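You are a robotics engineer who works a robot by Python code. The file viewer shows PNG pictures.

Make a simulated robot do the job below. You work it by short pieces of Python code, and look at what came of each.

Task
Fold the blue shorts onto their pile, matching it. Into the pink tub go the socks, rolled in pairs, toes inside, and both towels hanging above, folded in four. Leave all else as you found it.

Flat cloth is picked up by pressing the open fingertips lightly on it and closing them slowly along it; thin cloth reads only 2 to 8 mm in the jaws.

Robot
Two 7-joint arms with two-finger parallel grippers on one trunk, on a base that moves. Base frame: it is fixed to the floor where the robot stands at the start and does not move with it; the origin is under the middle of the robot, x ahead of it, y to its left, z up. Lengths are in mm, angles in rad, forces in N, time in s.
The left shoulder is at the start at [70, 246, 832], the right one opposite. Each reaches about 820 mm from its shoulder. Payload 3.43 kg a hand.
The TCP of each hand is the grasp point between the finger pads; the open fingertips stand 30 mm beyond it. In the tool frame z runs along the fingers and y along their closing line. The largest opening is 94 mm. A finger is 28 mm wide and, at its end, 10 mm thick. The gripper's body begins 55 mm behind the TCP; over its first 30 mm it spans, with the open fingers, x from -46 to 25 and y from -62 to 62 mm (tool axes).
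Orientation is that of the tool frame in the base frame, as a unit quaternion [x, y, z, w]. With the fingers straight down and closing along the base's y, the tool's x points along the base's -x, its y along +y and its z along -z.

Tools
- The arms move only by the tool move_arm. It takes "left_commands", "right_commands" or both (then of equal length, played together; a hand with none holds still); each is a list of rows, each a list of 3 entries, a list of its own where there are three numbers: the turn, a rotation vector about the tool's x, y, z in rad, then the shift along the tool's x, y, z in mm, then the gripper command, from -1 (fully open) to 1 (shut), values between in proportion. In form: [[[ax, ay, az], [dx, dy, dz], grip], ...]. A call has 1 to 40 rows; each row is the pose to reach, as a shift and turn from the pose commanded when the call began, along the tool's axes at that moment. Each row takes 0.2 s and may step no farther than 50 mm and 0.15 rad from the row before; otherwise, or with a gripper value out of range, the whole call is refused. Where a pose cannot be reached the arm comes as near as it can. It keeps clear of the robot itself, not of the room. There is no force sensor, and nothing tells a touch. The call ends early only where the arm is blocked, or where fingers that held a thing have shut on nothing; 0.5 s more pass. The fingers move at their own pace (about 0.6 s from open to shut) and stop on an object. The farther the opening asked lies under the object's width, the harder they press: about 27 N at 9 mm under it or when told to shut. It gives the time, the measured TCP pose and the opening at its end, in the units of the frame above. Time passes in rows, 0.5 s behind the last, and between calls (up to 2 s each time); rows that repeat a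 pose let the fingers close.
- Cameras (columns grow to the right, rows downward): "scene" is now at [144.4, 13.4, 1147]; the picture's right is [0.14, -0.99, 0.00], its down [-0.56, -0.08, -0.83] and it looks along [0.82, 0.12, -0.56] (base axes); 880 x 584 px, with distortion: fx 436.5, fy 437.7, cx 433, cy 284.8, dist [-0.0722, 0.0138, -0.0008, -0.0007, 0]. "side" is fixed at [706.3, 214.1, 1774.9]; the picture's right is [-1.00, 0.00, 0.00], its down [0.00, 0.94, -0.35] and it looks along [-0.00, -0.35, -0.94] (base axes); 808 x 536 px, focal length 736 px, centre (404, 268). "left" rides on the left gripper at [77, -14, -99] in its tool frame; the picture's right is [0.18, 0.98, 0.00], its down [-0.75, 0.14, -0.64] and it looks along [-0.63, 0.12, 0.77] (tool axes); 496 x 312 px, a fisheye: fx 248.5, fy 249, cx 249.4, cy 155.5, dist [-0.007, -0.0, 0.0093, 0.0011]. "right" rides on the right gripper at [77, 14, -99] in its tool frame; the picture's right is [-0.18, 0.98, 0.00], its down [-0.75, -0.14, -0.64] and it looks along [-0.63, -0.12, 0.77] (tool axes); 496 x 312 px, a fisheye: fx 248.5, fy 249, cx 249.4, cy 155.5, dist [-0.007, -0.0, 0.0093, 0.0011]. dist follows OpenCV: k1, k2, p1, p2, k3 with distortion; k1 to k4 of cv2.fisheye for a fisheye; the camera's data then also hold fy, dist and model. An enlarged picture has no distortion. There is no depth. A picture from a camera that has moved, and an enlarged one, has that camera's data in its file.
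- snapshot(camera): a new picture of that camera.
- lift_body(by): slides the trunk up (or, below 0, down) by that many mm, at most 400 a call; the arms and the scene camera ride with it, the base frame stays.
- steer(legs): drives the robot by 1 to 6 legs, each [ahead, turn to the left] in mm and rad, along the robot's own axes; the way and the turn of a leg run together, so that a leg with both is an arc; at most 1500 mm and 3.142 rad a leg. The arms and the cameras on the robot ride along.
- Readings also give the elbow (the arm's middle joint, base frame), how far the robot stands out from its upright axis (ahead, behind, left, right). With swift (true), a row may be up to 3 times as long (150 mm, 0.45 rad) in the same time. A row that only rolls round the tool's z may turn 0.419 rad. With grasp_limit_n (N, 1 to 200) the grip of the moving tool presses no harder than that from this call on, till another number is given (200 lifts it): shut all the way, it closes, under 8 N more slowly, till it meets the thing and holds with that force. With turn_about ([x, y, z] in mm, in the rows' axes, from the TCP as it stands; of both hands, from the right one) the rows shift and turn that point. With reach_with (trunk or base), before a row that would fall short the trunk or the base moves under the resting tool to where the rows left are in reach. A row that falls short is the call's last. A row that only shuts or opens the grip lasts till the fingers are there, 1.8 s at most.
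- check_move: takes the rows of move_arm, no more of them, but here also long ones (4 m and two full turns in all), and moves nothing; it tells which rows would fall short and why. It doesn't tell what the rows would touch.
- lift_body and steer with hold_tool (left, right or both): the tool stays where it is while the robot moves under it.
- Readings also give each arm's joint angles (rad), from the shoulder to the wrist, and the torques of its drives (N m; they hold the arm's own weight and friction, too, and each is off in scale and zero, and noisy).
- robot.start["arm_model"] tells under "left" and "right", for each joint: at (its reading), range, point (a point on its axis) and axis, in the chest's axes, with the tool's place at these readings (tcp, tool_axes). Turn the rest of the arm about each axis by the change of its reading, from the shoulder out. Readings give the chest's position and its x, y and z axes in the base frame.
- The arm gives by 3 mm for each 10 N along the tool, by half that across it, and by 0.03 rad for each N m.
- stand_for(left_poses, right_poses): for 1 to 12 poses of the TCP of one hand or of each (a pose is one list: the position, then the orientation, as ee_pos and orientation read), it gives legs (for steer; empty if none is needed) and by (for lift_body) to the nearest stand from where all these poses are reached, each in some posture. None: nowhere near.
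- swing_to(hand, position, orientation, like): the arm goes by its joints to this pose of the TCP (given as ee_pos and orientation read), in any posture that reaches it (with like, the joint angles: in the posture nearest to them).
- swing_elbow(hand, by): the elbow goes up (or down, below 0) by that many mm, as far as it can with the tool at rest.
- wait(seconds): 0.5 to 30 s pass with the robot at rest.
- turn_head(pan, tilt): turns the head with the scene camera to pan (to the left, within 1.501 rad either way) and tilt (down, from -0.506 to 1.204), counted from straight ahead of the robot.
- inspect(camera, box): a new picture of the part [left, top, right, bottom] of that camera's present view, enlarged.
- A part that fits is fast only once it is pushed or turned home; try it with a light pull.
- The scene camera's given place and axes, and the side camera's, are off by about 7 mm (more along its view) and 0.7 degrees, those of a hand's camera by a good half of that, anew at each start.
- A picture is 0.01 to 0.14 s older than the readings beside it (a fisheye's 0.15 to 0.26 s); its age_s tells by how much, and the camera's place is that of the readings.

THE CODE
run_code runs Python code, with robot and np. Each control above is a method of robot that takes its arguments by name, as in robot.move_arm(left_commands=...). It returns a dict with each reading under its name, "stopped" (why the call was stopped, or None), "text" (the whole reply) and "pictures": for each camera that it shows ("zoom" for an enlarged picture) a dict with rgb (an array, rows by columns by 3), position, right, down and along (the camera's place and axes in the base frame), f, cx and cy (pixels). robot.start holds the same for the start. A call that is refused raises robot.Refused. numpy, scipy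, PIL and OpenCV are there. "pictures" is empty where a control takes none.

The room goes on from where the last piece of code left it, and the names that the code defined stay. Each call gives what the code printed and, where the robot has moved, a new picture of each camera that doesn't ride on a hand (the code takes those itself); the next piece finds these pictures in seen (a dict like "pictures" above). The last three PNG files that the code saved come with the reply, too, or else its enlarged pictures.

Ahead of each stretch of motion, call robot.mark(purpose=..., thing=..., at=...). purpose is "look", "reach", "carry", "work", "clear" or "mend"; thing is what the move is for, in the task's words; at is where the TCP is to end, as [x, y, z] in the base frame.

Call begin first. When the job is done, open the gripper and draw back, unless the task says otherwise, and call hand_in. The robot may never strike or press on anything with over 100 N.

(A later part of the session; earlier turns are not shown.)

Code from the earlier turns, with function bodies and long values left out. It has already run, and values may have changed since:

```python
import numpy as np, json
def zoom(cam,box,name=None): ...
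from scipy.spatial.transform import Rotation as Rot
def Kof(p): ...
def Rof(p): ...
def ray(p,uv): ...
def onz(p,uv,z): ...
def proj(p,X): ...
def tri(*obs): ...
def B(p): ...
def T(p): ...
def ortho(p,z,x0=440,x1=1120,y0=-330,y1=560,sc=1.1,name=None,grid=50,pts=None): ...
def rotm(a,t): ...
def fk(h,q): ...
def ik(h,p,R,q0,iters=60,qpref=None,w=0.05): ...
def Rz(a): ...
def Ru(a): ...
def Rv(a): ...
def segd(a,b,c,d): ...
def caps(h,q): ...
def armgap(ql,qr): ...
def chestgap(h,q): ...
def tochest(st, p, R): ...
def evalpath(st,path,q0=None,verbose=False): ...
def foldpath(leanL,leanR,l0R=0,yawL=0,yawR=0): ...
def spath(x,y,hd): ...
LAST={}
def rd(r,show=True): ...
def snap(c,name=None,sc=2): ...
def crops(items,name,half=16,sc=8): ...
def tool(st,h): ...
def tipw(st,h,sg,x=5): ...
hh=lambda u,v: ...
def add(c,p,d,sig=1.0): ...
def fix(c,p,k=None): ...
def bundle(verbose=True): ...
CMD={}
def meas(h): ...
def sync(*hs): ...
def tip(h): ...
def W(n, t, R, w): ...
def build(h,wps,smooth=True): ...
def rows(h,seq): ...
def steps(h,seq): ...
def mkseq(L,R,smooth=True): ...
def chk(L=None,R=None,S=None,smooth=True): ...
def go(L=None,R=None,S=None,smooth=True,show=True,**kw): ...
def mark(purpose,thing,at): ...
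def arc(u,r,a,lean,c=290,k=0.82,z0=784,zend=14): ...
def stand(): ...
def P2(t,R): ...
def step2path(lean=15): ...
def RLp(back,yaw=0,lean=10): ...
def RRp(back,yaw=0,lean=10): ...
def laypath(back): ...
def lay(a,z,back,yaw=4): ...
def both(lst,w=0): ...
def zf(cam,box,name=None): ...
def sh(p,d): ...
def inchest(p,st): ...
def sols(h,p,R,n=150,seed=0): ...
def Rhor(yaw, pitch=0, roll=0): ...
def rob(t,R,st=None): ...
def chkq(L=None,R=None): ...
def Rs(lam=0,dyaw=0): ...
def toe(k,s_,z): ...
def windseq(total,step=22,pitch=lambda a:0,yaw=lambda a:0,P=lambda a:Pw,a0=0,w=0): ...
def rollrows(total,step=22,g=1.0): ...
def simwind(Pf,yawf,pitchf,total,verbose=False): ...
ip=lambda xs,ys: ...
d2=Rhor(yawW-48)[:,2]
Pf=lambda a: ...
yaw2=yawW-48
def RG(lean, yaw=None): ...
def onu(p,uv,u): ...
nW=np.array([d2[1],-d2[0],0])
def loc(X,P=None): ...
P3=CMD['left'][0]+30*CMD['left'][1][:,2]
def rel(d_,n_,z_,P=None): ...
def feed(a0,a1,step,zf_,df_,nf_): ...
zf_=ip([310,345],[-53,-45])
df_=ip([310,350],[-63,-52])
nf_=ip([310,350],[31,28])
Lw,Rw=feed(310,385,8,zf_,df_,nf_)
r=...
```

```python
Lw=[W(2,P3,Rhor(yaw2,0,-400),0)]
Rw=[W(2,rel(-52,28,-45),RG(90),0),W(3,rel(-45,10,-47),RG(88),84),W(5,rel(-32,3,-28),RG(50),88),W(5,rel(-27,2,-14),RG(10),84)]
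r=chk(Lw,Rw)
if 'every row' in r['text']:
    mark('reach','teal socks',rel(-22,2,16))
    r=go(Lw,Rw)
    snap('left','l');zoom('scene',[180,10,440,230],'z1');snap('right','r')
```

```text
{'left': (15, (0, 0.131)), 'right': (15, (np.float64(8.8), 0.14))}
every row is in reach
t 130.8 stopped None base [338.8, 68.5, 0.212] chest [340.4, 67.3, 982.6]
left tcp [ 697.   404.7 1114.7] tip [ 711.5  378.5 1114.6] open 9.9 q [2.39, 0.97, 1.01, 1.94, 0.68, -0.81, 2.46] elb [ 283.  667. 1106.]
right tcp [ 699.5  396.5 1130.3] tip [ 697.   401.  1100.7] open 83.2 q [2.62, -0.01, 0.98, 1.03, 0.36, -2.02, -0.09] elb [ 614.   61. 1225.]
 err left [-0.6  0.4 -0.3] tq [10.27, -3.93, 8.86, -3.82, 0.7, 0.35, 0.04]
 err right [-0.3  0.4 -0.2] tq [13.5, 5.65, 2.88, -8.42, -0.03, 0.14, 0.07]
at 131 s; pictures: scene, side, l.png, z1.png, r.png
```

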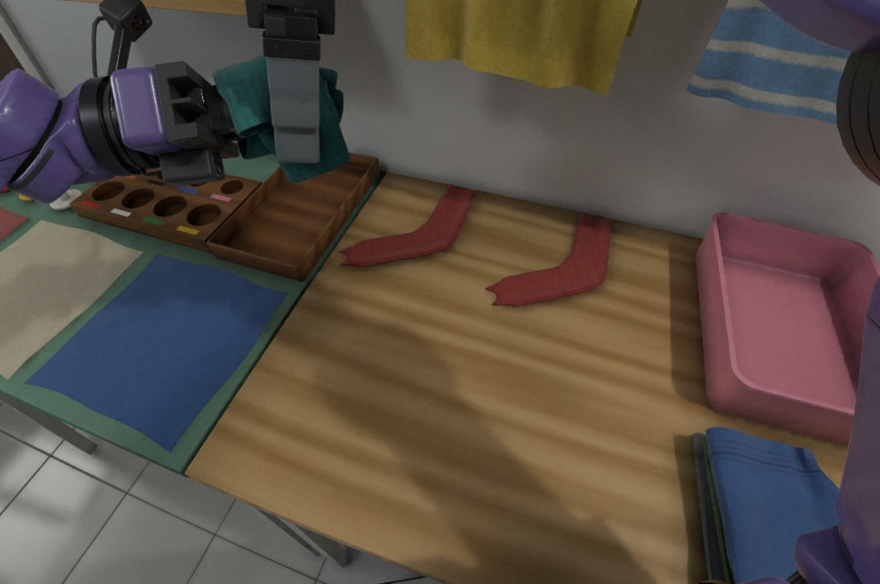

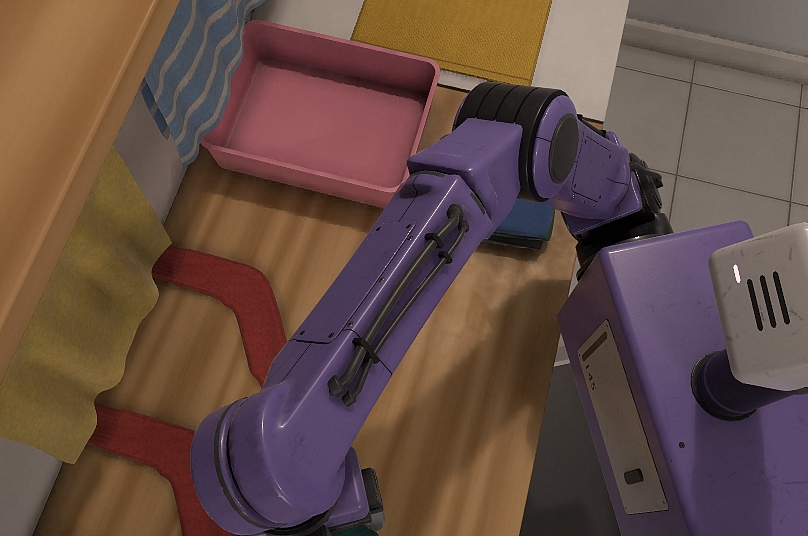

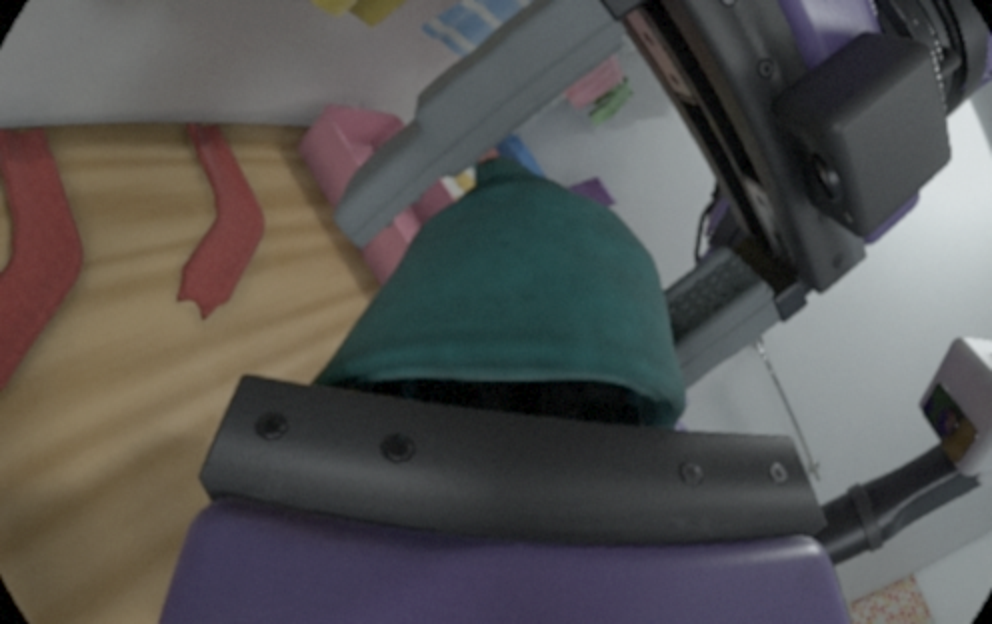

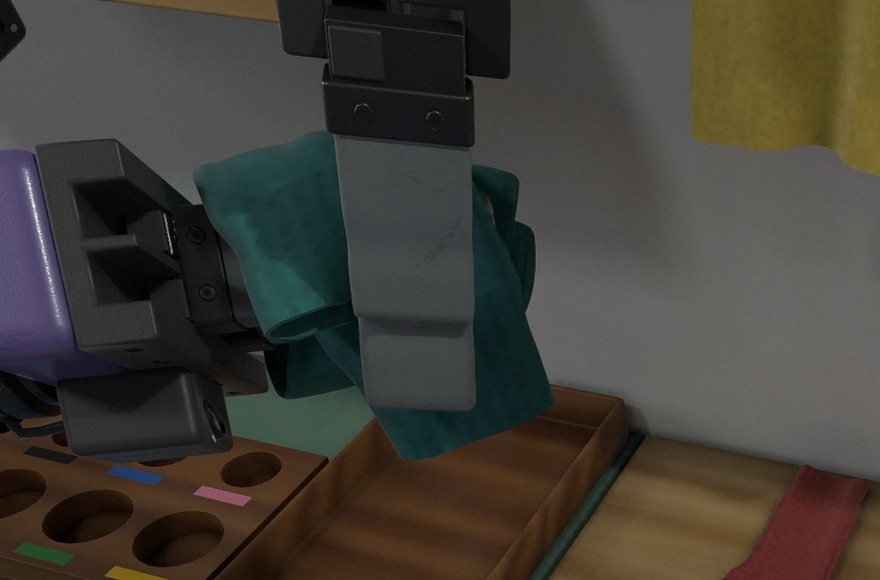

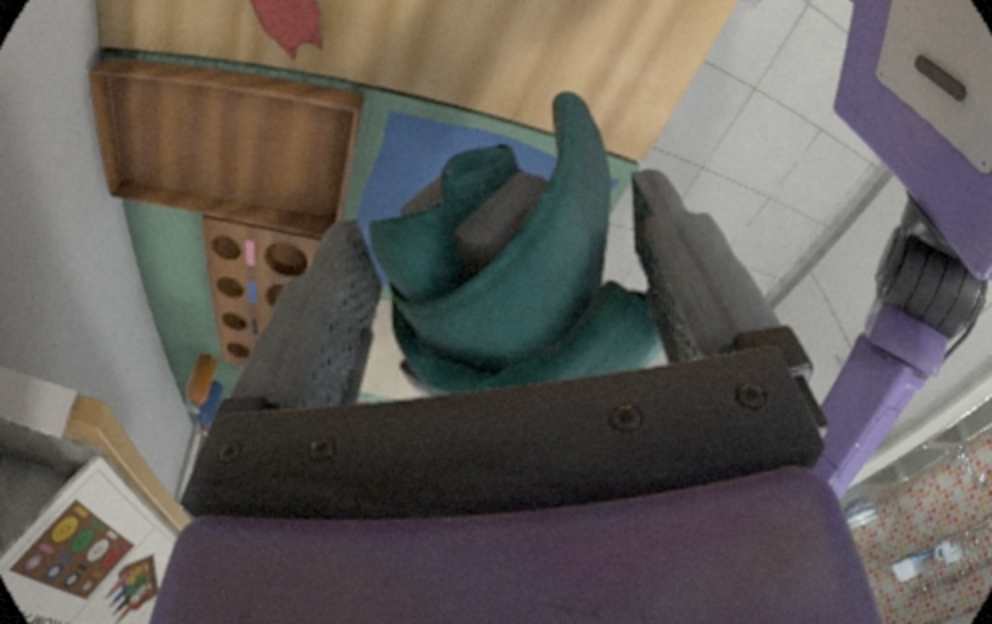

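```python
mark('work','teal socks',rel(-30,2,11))
Lw=[W(4,P3,Rhor(yaw2,0,-358),0)]
Rw=[W(4,rel(-35,3,-19),RG(10),88)]
r=go(Lw,Rw)
zoom('scene',[180,10,440,230],'z1');snap('right','r')
```

```text
t 132.6 stopped None base [338.8, 68.5, 0.212] chest [340.4, 67.5, 981.6]
left tcp [ 697.2  405.1 1114.6] tip [ 711.7  378.8 1114.6] open 9.9 q [2.26, 1.01, 1.16, 1.94, 0.53, -0.78, 1.83] elb [ 287.  675. 1085.]
right tcp [ 694.8  403.5 1125.1] tip [ 692.4  408.  1095.5] open 89.2 q [2.62, -0.03, 0.98, 1.03, 0.36, -2.0, -0.09] elb [ 613.   66. 1223.]
 err left [-0.3  0.8 -0.4] tq [11.04, -4.2, 9.02, -3.52, 0.57, 0.35, -0.02]
 err right [-0.2  0.9 -0.4] tq [13.02, 6.01, 3.24, -8.75, 0.0, 0.14, 0.05]
at 133 s; pictures: scene, side, z1.png, r.png
```

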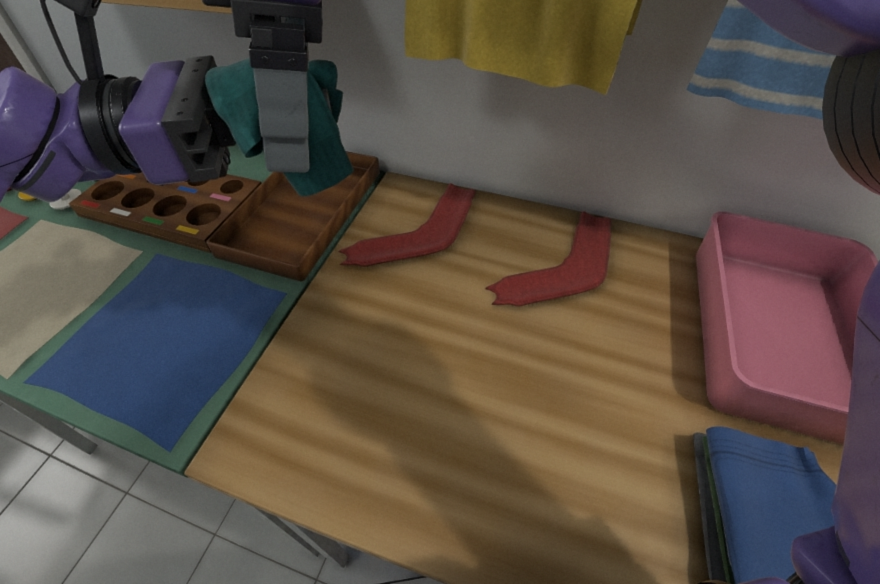

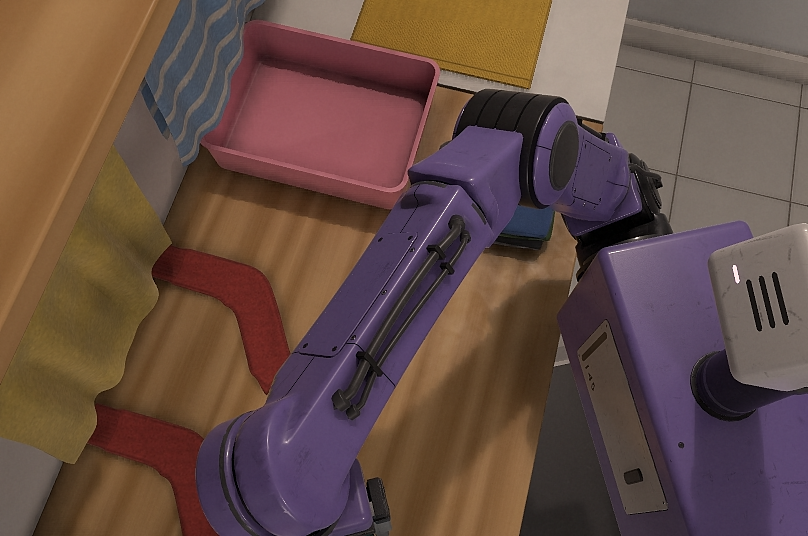

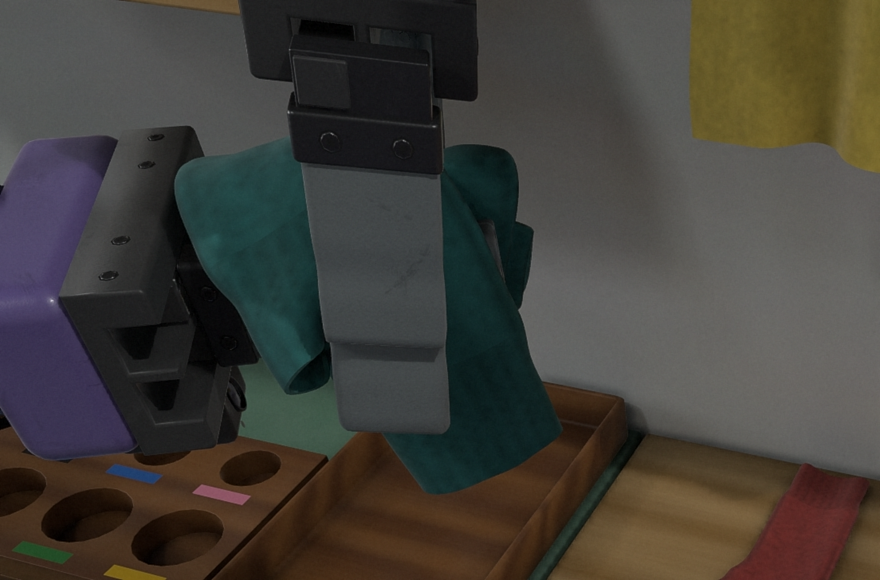

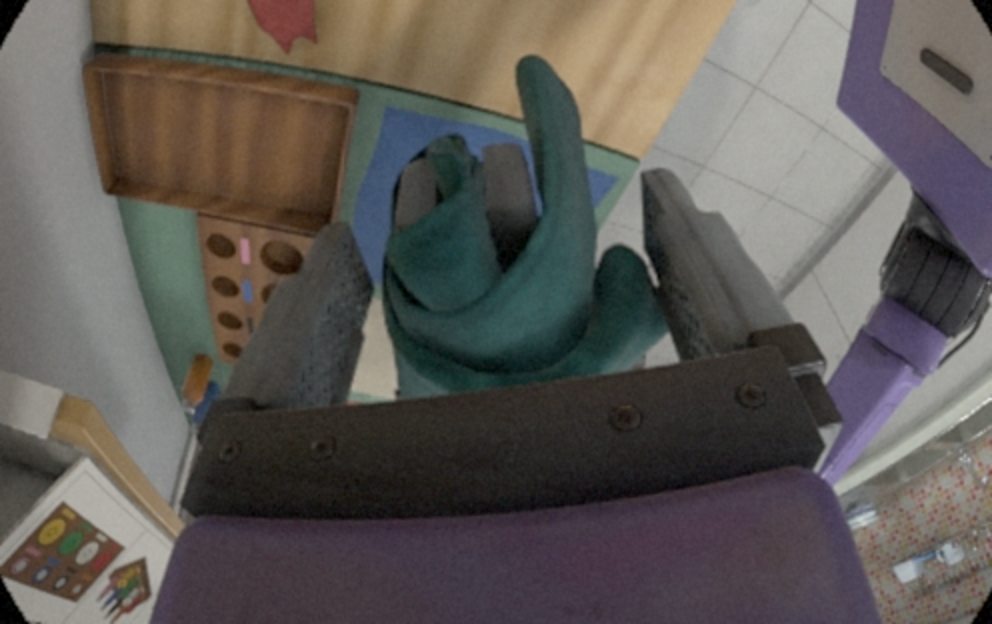

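```python
def rows(h,seq):
    p0,R0=CMD[h];out=[];prev=np.zeros(3)
    for p,R,w in seq:
        rv=Rot.from_matrix(R0.T@R).as_rotvec();n=np.linalg.norm(rv)
        ax=rv/n if n>1e-6 else (prev/np.linalg.norm(prev) if np.linalg.norm(prev)>1e-6 else np.zeros(3))
        rv=min((rv+2*np.pi*k*ax for k in(-1,0,1)),key=lambda v:np.linalg.norm(v-prev));prev=rv
        out.append([rv.tolist(),(R0.T@(p-p0)).tolist(),float(np.clip(1-2*w/94,-1,1))])
    return out
def rollw(a0,a1,step=20):
    n=int(np.ceil(abs(a1-a0)/step));return [W(1,P3,Rhor(yaw2,0,-a),0) for a in np.linspace(a0,a1,n+1)[1:]]
Rw=[W(4,rel(25,3,-15),RG(35),88),W(4,rel(70,10,-60),RG(62),88),W(4,rel(75,12,-125),RG(85),84)]
for aend in (20,40,55):
    Lw=[W(3,P3,Rhor(yaw2,0,-358),0)]+rollw(358,aend,22)
    print(aend);r=chk(Lw,Rw)
```

```text
20
{'left': (19, (np.float64(0.0), 0.369)), 'right': (19, (np.float64(22.1), 0.118))}
left hand would fall short: row 19 (row 19: joint 3, 7 at its end (1 is at the shoulder); short by 2.0 mm and 0.07 rad; another posture of the arm reaches the last pose; with reach_with the robot looks for a place from which the rows are in reach)
40
{'left': (18, (np.float64(0.0), 0.37)), 'right': (18, (np.float64(22.1), 0.118))}
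every row is in reach
55
{'left': (17, (np.float64(0.0), 0.378)), 'right': (17, (np.float64(22.1), 0.118))}
every row is in reach
at 133 s; pictures: scene, side
```

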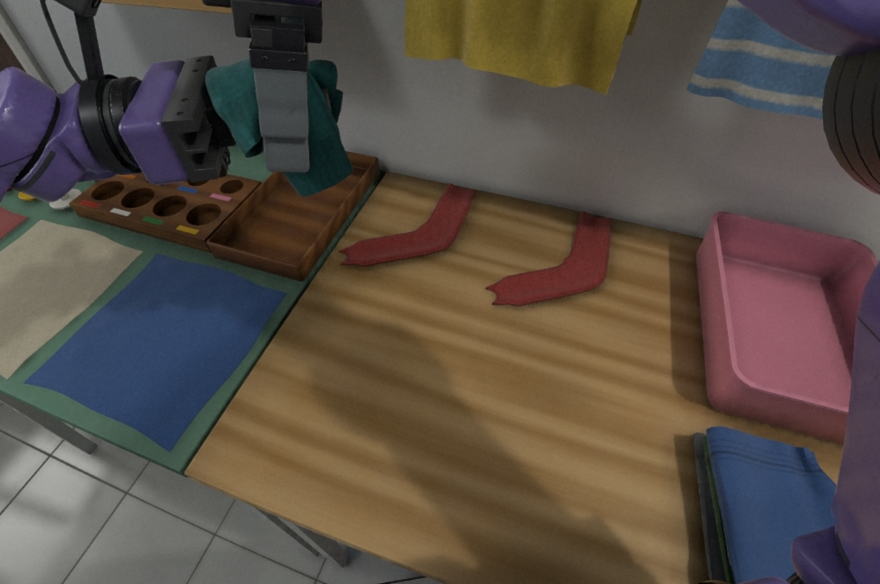

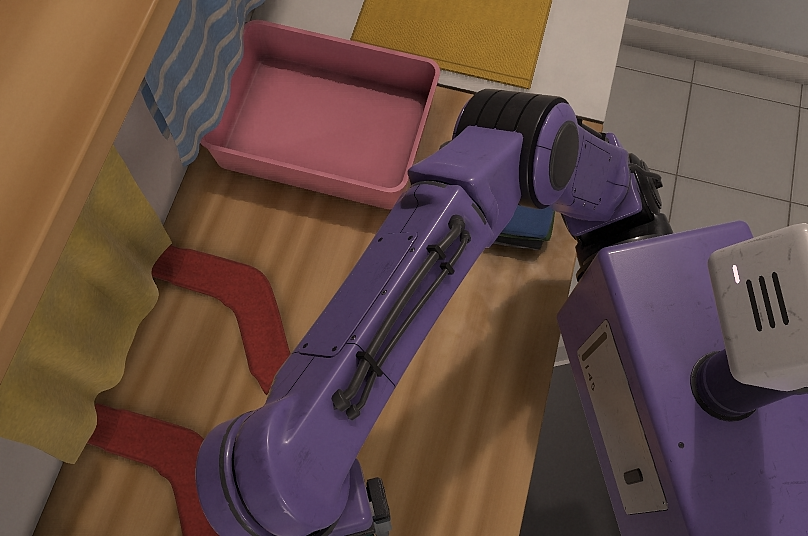

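```python
Lw=[W(3,P3,Rhor(yaw2,0,-358),0)]+rollw(358,50,20)
mark('mend','teal socks',rel(105,12,-123))
r=go(Lw,Rw)
snap('left','l');a=zf('scene',[180,40,460,340],'z1');b=zf('right',[170,0,340,200],'z2')
```

```text
t 137.1 stopped None base [338.8, 68.5, 0.212] chest [340.4, 67.4, 982.9]
left tcp [ 697.3  404.9 1114.8] tip [ 711.8  378.6 1114.9] open 9.2 q [1.23, 0.88, 2.36, 1.94, -0.47, -0.91, -2.74] elb [343. 680. 937.]
right tcp [752.6 280.1 992.8] tip [738.2 306.3 990.2] open 83.2 q [2.06, 1.13, 1.09, 2.0, 0.4, -0.92, -1.4] elb [ 721. -197. 1041.]
 err left [-0.2  0.6 -0.2] tq [11.33, 0.17, 8.8, 0.25, 0.42, 0.88, -0.09]
 err right [ 0.5 -0.2  0.2] tq [12.15, -2.19, 8.71, -3.33, 0.66, 0.12, 0.08]
at 138 s; pictures: scene, side, l.png, z1.png, z2.png
```

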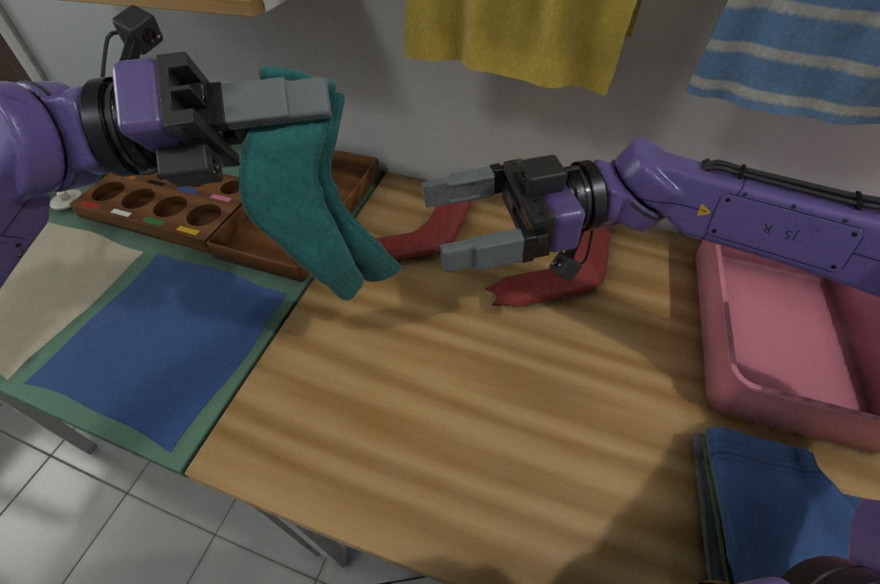

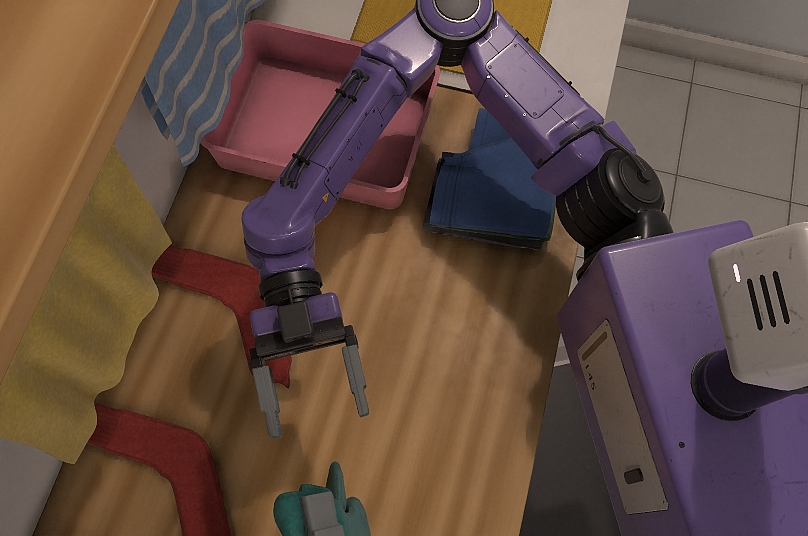

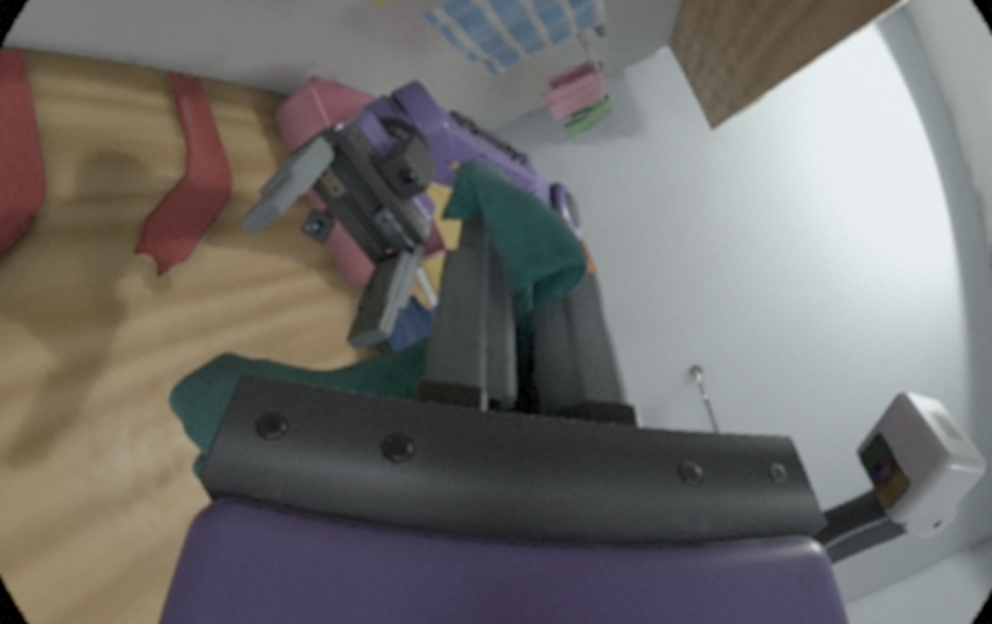

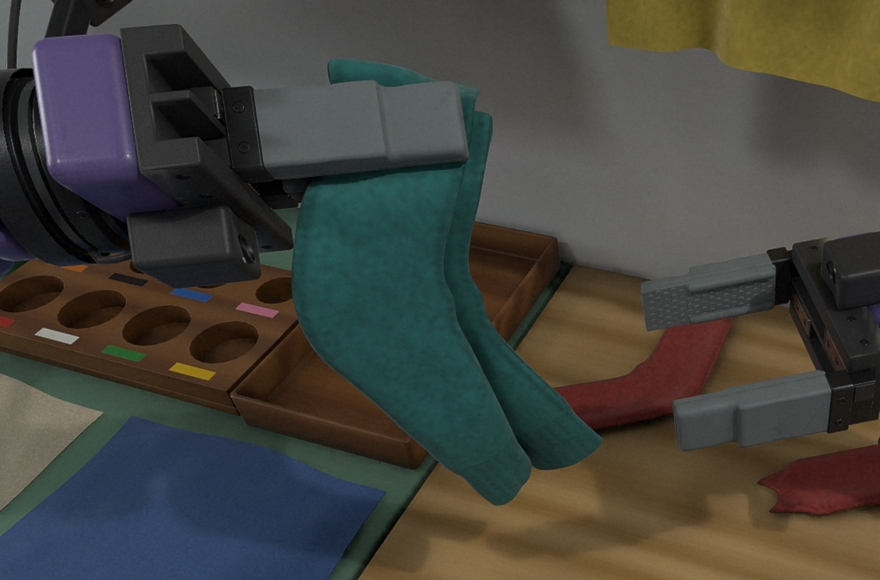

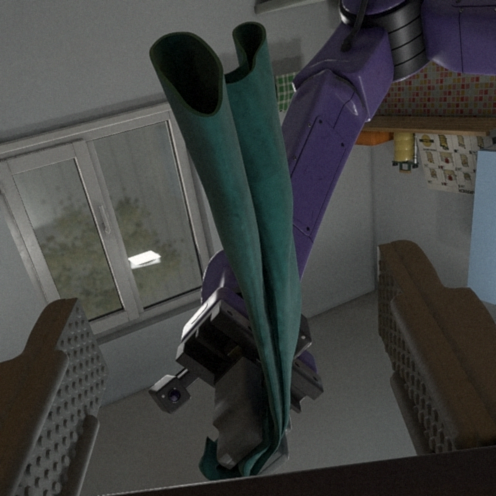

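```python
for n,o in [('inner distal',[(a,(601,437)),(b,(207,113))]),('inner prox',[(a,(540,468)),(b,(175,33))]),('outer low',[(a,(500,504)),(b,(250,22))])]:
    X,e=tri(*o);print(n,loc(T(X)),e)
def onplane(p,uv,P0,nrm):
    d=T(ray(p,uv));o=T(p['position']);return o+d*(((P0-o)@nrm)/(d@nrm))[:,None]
for X in onplane(a,[(300,300),(320,350),(390,415),(445,465),(447,290),(470,340),(500,400),(530,465),(470,280),(500,335),(560,395)],rel(0,20,0),nW): print(loc(X))
```

```text
inner distal [  43.9   12.1 -173.7] [0.2, 0.2]
inner prox [   7.6    5.6 -196.1] [2.6, 2.6]
outer low [ -16.9   30.  -194.6] [2.1, 2.1]
[-79.9  20.1 -55.9]
[-80.2  20.1 -83.6]
[ -60.5   20.1 -128.9]
[ -41.8   20.1 -170.6]
[-18.7  20.1 -59.2]
[-13.9  20.1 -88.2]
[  -6.    20.1 -128.5]
[   2.8   20.1 -180.1]
[ -8.   20.1 -55.4]
[  0.2  20.1 -87.4]
[  24.2   20.1 -130.5]
at 138 s; pictures: none, as the robot has not moved
```

```python
mark('reach','teal socks',rel(-8,20,-152))
r=go(None,[W(3,rel(25,19,-150),RG(90),70),W(3,rel(-38,19,-152),RG(90),64),W(3,rel(-38,19,-152),RG(90),18)],grasp_limit_n=200)
mark('work','teal socks',rel(-8,20,-152))
r=go(None,[W(1,rel(-38,19,-152),RG(90),0),W(3,rel(-38,20,-152),RG(90),0)],smooth=False,grasp_limit_n=3)
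snap('left','l');a=zf('scene',[180,40,460,340],'z1');snap('right','r')
```

```text
t 140.4 stopped None base [338.8, 68.5, 0.212] chest [340.4, 67.4, 982.9]
left tcp [ 697.3  404.7 1114.8] tip [ 711.7  378.4 1114.9] open 9.2 q [1.23, 0.88, 2.36, 1.94, -0.47, -0.91, -2.74] elb [343. 680. 937.]
right tcp [691.7 376.  962.6] tip [677.1 402.2 962.5] open 17.9 q [1.8, 0.86, 1.26, 2.01, 0.56, -0.6, -1.79] elb [ 762. -120. 1022.]
 err right [ 0.2  0.2 -0.4] tq [13.68, -0.31, 8.79, -2.87, 0.38, -0.25, 0.1]
t 142.3 stopped None base [338.8, 68.5, 0.212] chest [340.4, 67.4, 982.9]
left tcp [ 697.3  404.7 1114.7] tip [ 711.7  378.4 1114.8] open 9.2 q [1.23, 0.88, 2.36, 1.94, -0.47, -0.91, -2.74] elb [343. 680. 937.]
right tcp [690.5 375.9 962.8] tip [675.9 402.1 962.7] open 9.1 q [1.8, 0.86, 1.26, 2.01, 0.56, -0.6, -1.79] elb [ 761. -120. 1022.]
 err right [-0.2  0.5 -0.2] tq [13.93, 0.43, 8.91, -2.26, 0.38, -0.18, 0.07]
at 143 s; pictures: scene, side, l.png, z1.png, r.png
```

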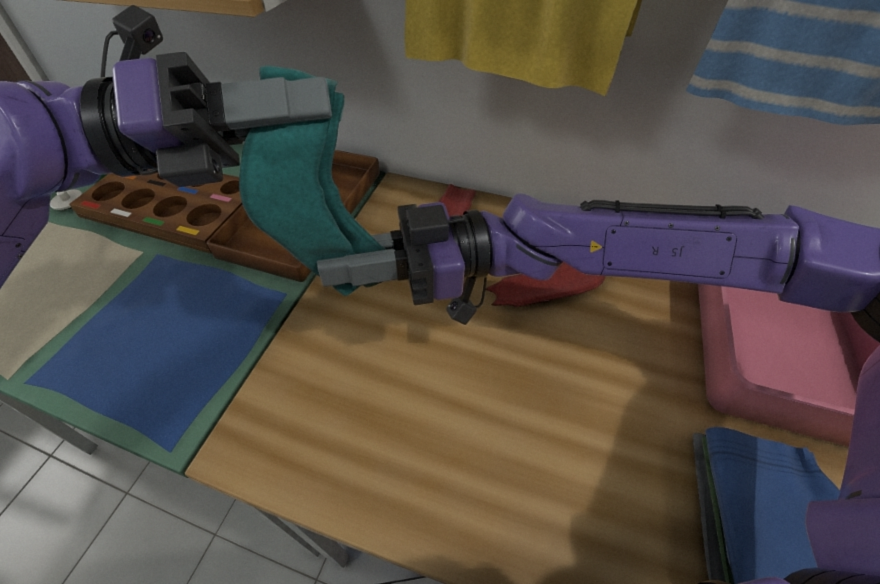

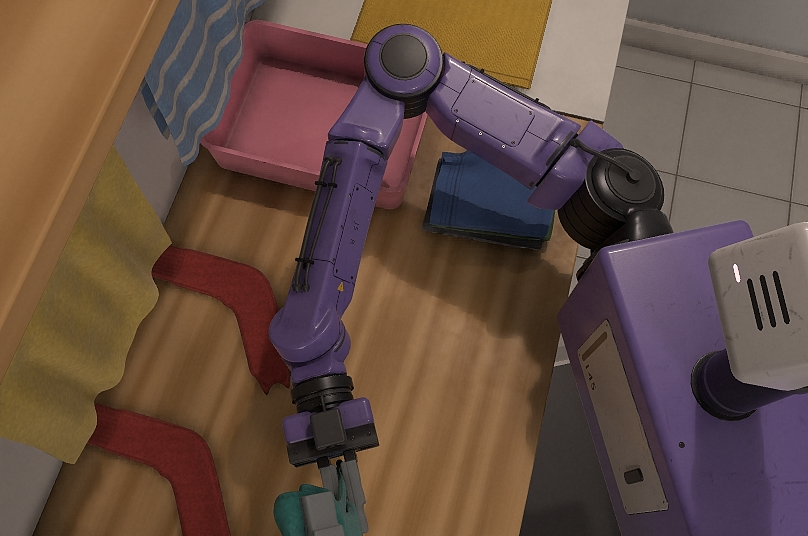

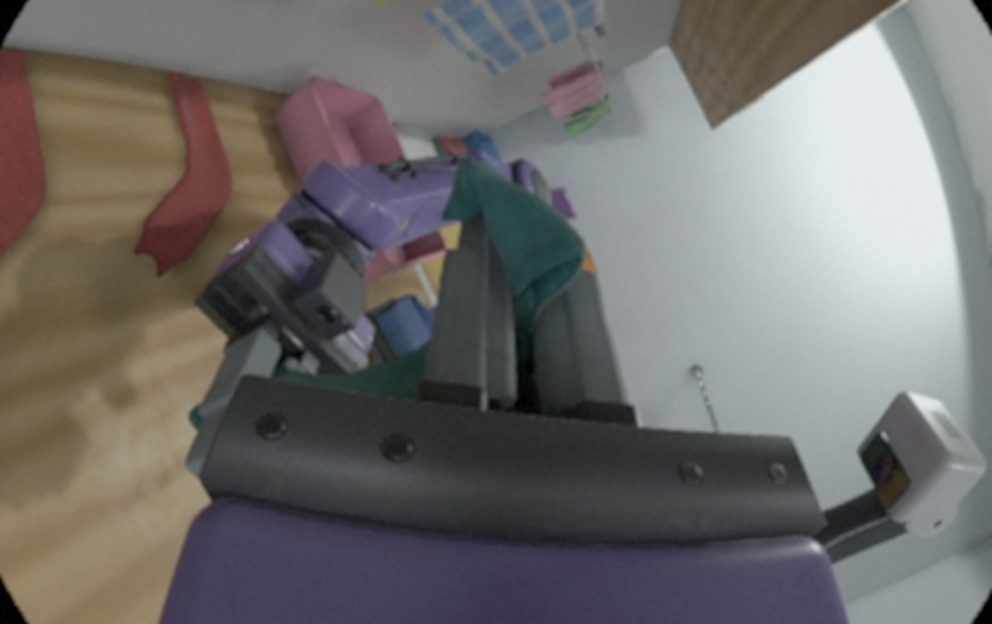

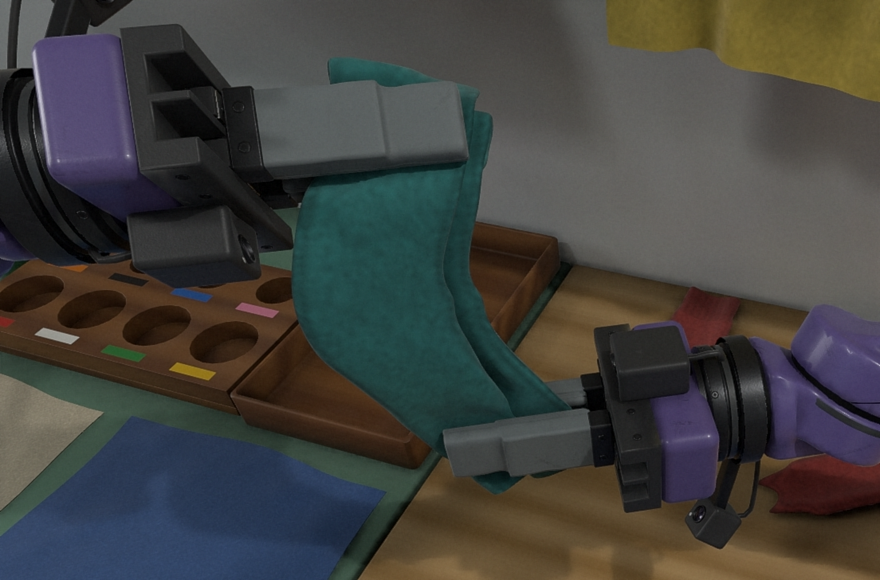

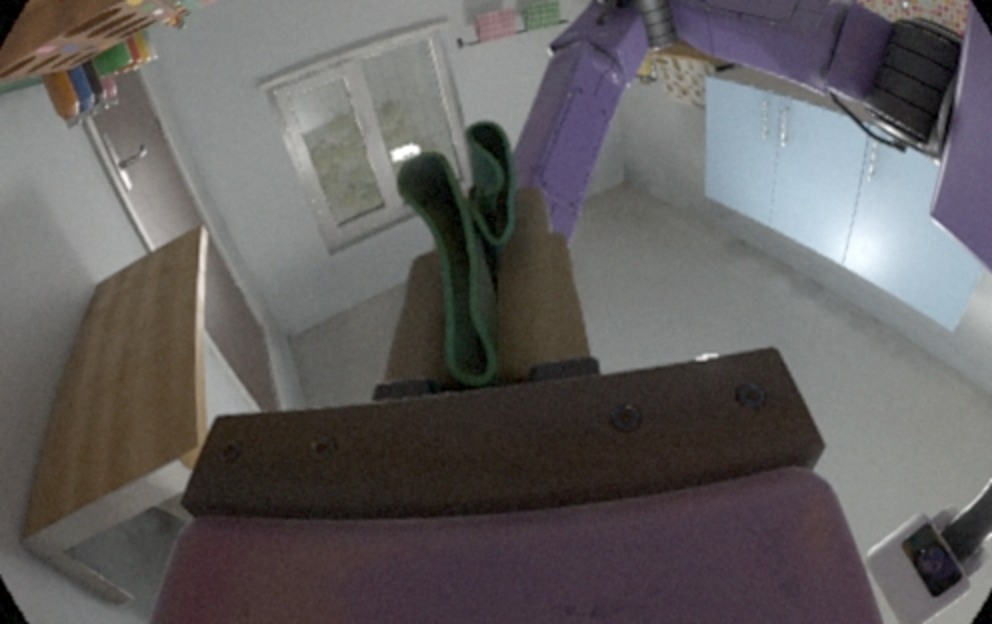

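```python
RL50=Rhor(yaw2,0,-50)
mark('mend','teal socks',rel(-16,26,-170))
r=go([W(2,P3,RL50,15),W(4,P3,RL50,15)],[W(2,rel(-38,20,-152),RG(90),0),W(4,rel(-46,28,-170),RG(90),0)],smooth=False)
snap('left','l');a=zf('scene',[180,40,460,340],'z1');zoom('left',[200,60,330,190],'z2')
```

```text
t 145.0 stopped None base [338.8, 68.5, 0.212] chest [340.4, 67.4, 982.9]
left tcp [ 697.6  404.9 1114.3] tip [ 712.   378.6 1114.4] open 15.1 q [1.23, 0.88, 2.36, 1.94, -0.47, -0.91, -2.75] elb [343. 680. 936.]
right tcp [680.2 378.6 945.6] tip [665.6 404.8 945.5] open 9.1 q [1.74, 0.85, 1.28, 2.03, 0.56, -0.56, -1.86] elb [ 764. -117. 1011.]
 err left [ 0.1  0.6 -0.7] tq [11.81, 0.72, 8.79, 0.27, 0.49, 1.0, -0.04]
 err right [0.5 0.1 0.6] tq [13.27, -0.03, 8.66, -1.94, 0.27, -0.15, 0.04]
at 145 s; pictures: scene, side, l.png, z1.png, z2.png
```

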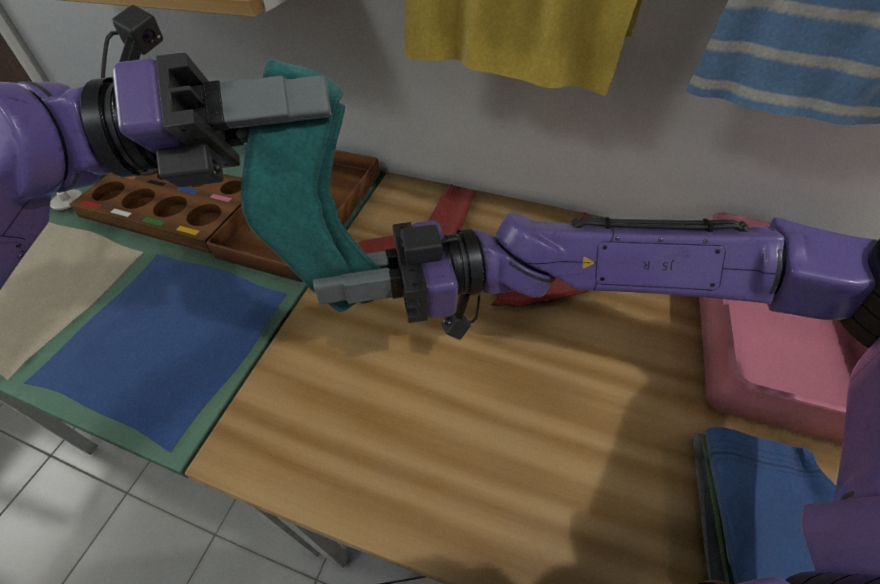

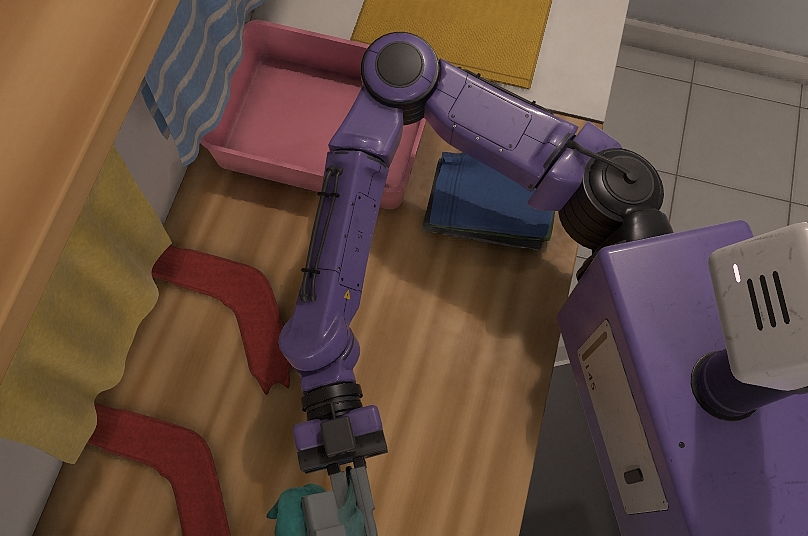

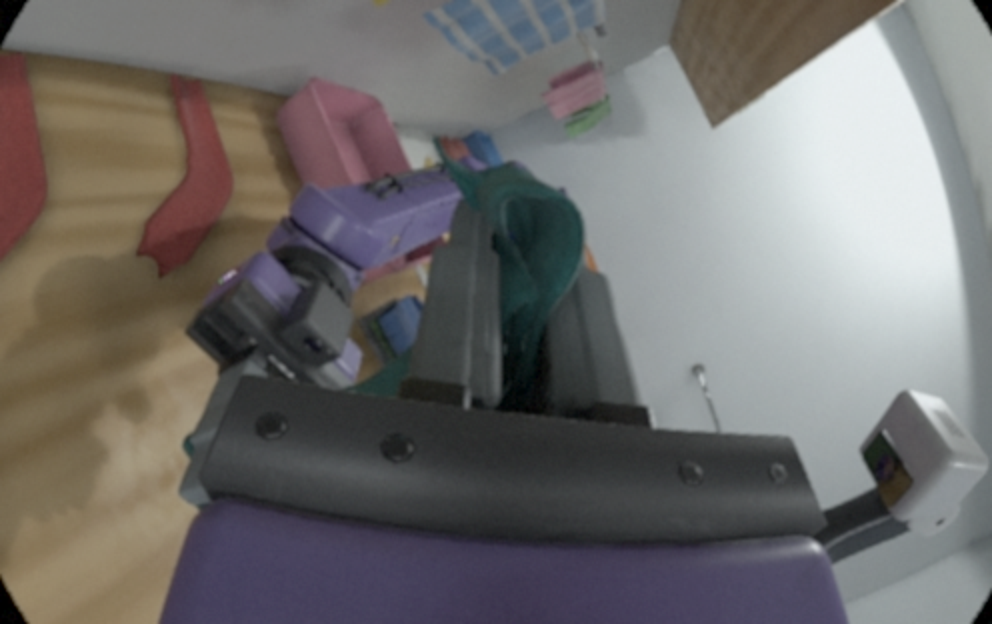

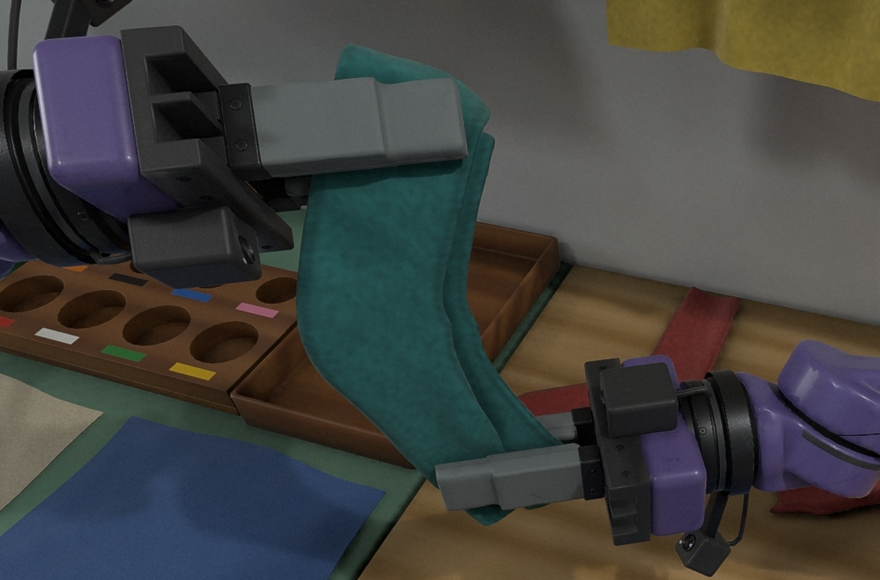

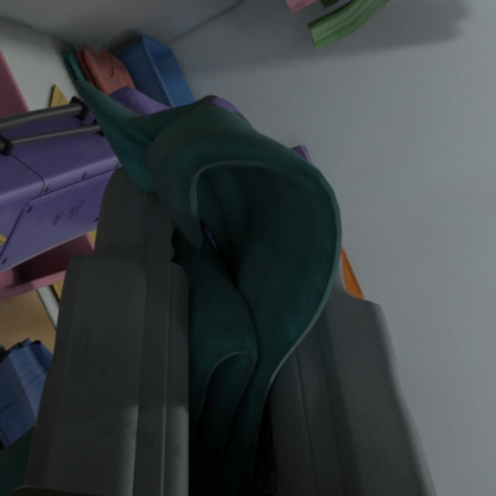

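```python
mark('work','teal socks',P3-30*d2)
r=go([W(3,P3,RL50,0)],None,smooth=False)
zf_=ip([50,90,180,270,360,385],[-170,-165,-130,-90,-54,-46]);df_=ip([50,100,270,340],[-46,-68,-68,-62]);nf_=ip([50,120,300,380],[28,22,26,26])
Lw,Rw=feed(50,290,12,zf_,df_,nf_)
r=chk(Lw,Rw,smooth=False)
if 'every row' in r['text'] and LAST['left_opening']>3:
    r=go(Lw,Rw,smooth=False)
    snap('left','l');zoom('scene',[180,40,440,260],'z1');snap('right','r')
```

```text
t 146.3 stopped None base [338.8, 68.5, 0.212] chest [340.4, 67.4, 982.9]
left tcp [ 697.1  404.9 1114.5] tip [ 711.5  378.5 1114.6] open 9.1 q [1.23, 0.88, 2.36, 1.94, -0.47, -0.9, -2.75] elb [342. 680. 936.]
right tcp [680.1 378.6 945.4] tip [665.5 404.8 945.3] open 9.1 q [1.74, 0.85, 1.28, 2.03, 0.56, -0.56, -1.86] elb [ 764. -117. 1011.]
 err left [-0.4  0.6 -0.5] tq [11.91, 0.56, 8.95, 0.36, 0.5, 1.02, -0.04]
{'left': (20, (np.float64(0.0), 0.209)), 'right': (20, (np.float64(6.5), 0.0))}
every row is in reach
t 150.9 stopped None base [338.8, 68.5, 0.212] chest [340.3, 67.4, 982.6]
left tcp [ 697.1  404.7 1114.5] tip [ 711.6  378.4 1114.5] open 8.6 q [2.07, 1.04, 1.38, 1.94, 0.33, -0.76, 0.77] elb [ 293.  682. 1060.]
right tcp [ 672.1  397.9 1032.9] tip [ 657.5  424.1 1032.8] open 9.1 q [1.95, 0.78, 1.31, 2.0, 0.57, -0.52, -1.66] elb [ 758. -103. 1059.]
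 err left [-0.4  0.4 -0.5] tq [11.81, -2.55, 9.72, -2.82, 0.92, 0.81, 0.2]
 err right [ 0.2  0.6 -0.1] tq [13.17, 0.31, 8.13, -3.94, 0.2, -0.07, 0.08]
at 151 s; pictures: scene, side, l.png, z1.png, r.png
```

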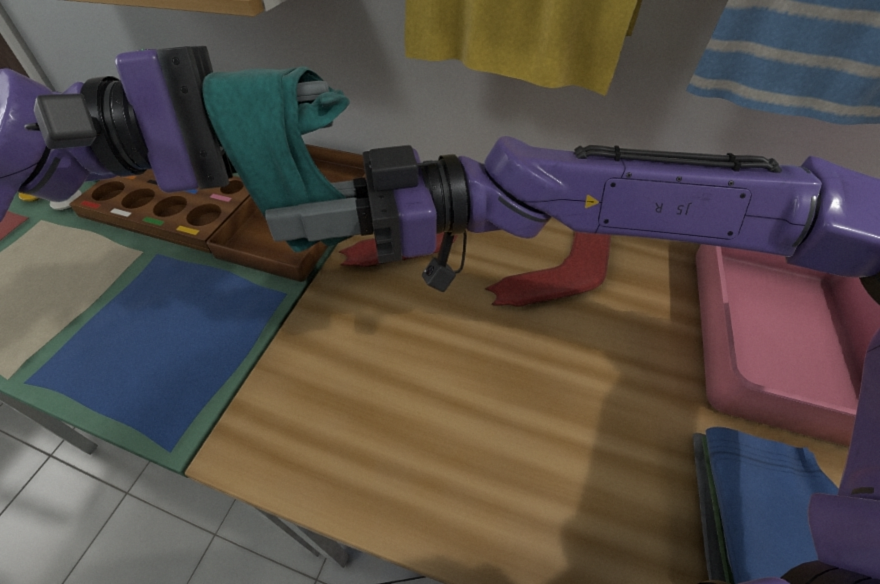

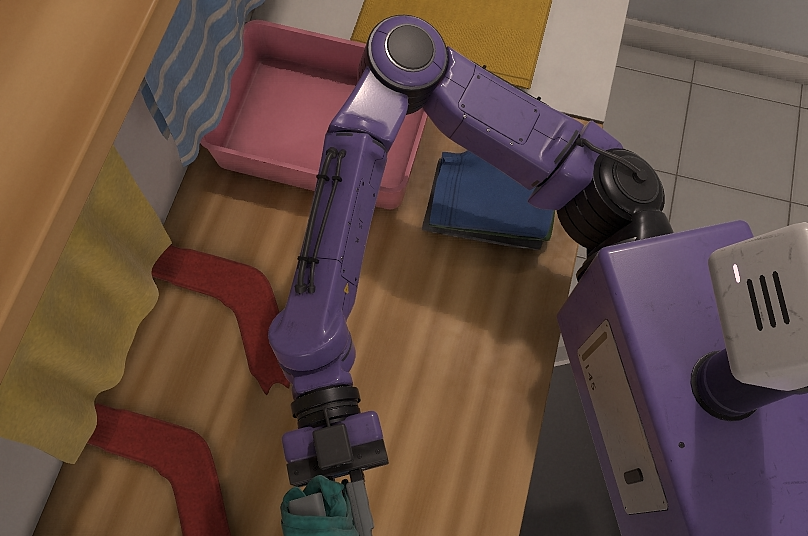

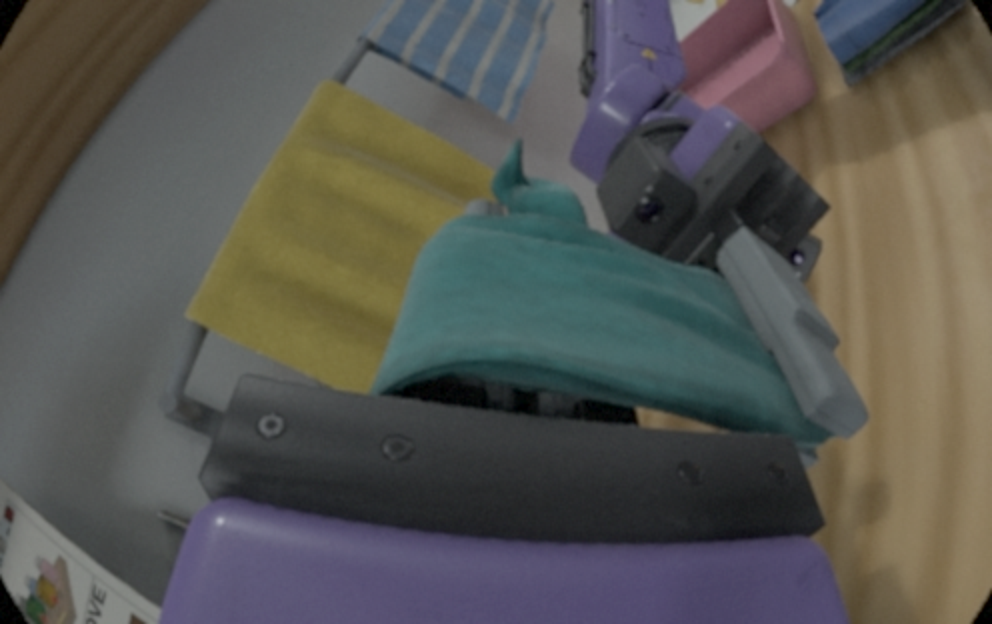

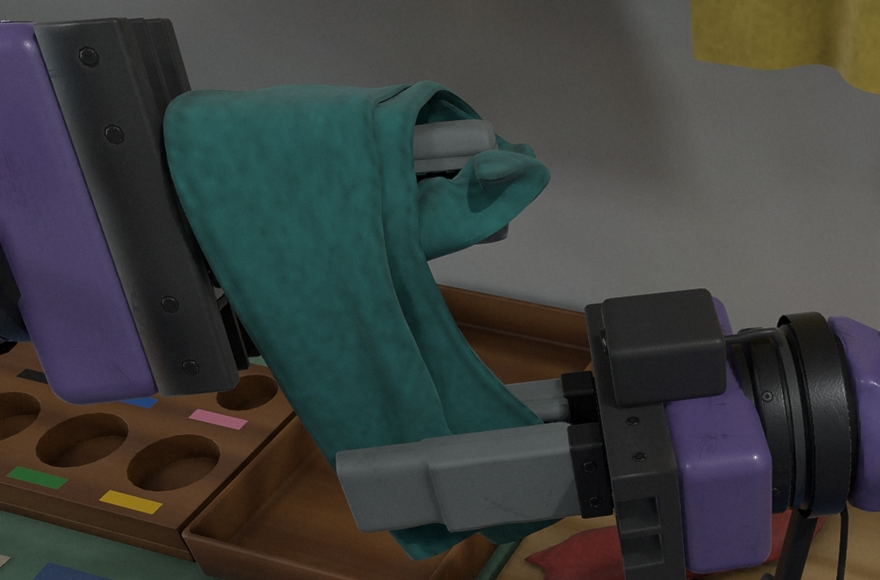

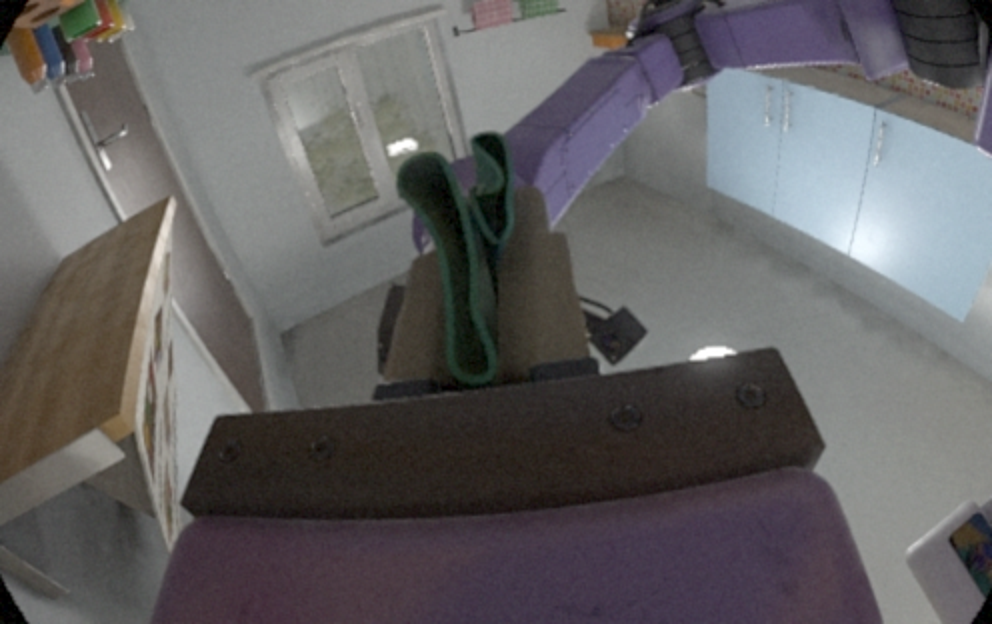

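```python
A1=np.linspace(290,160,9)[1:];A2=np.linspace(160,360,17)[1:]
d_back=ip([160,230,290],[-34,-48,-68]);d_fwd=ip([160,280,360],[-34,-38,-50])
zb=ip([160,290],[-136,-82]);zw=ip([160,270,360],[-136,-91,-56])
Lw=[W(1,P3,Rhor(yaw2,0,-a),0) for a in np.r_[A1,A2]]
Rw=[W(1,rel(d_back(a),24,zb(a)),RG(90),0) for a in A1]+[W(1,rel(d_fwd(a),25,zw(a)),RG(90),0) for a in A2]
r=chk(Lw,Rw,smooth=False)
if 'every row' in r['text']:
    r=go(Lw,Rw,smooth=False)
    snap('left','l');zoom('scene',[180,40,440,260],'z1');snap('right','r')
```

```text
{'left': (24, (np.float64(0.0), 0.284)), 'right': (24, (np.float64(8.7), 0.0))}
every row is in reach
t 157.2 stopped None base [338.8, 68.5, 0.212] chest [340.3, 67.4, 981.5]
left tcp [ 697.3  404.6 1114.1] tip [ 711.8  378.4 1114.1] open 8.5 q [2.31, 1.0, 1.11, 1.94, 0.58, -0.79, 1.82] elb [ 286.  672. 1092.]
right tcp [ 680.9  383.7 1059.7] tip [ 666.4  409.9 1059.7] open 9.1 q [2.02, 0.82, 1.3, 1.99, 0.55, -0.57, -1.54] elb [ 750. -117. 1070.]
 err left [-0.2  0.3 -0.9] tq [12.85, -3.65, 11.14, -4.98, 1.55, 0.58, 0.29]
 err right [0.5 0.2 0.7] tq [11.45, -0.7, 6.47, -3.92, -0.12, 0.05, 0.07]
at 157 s; pictures: scene, side, l.png, z1.png, r.png
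```

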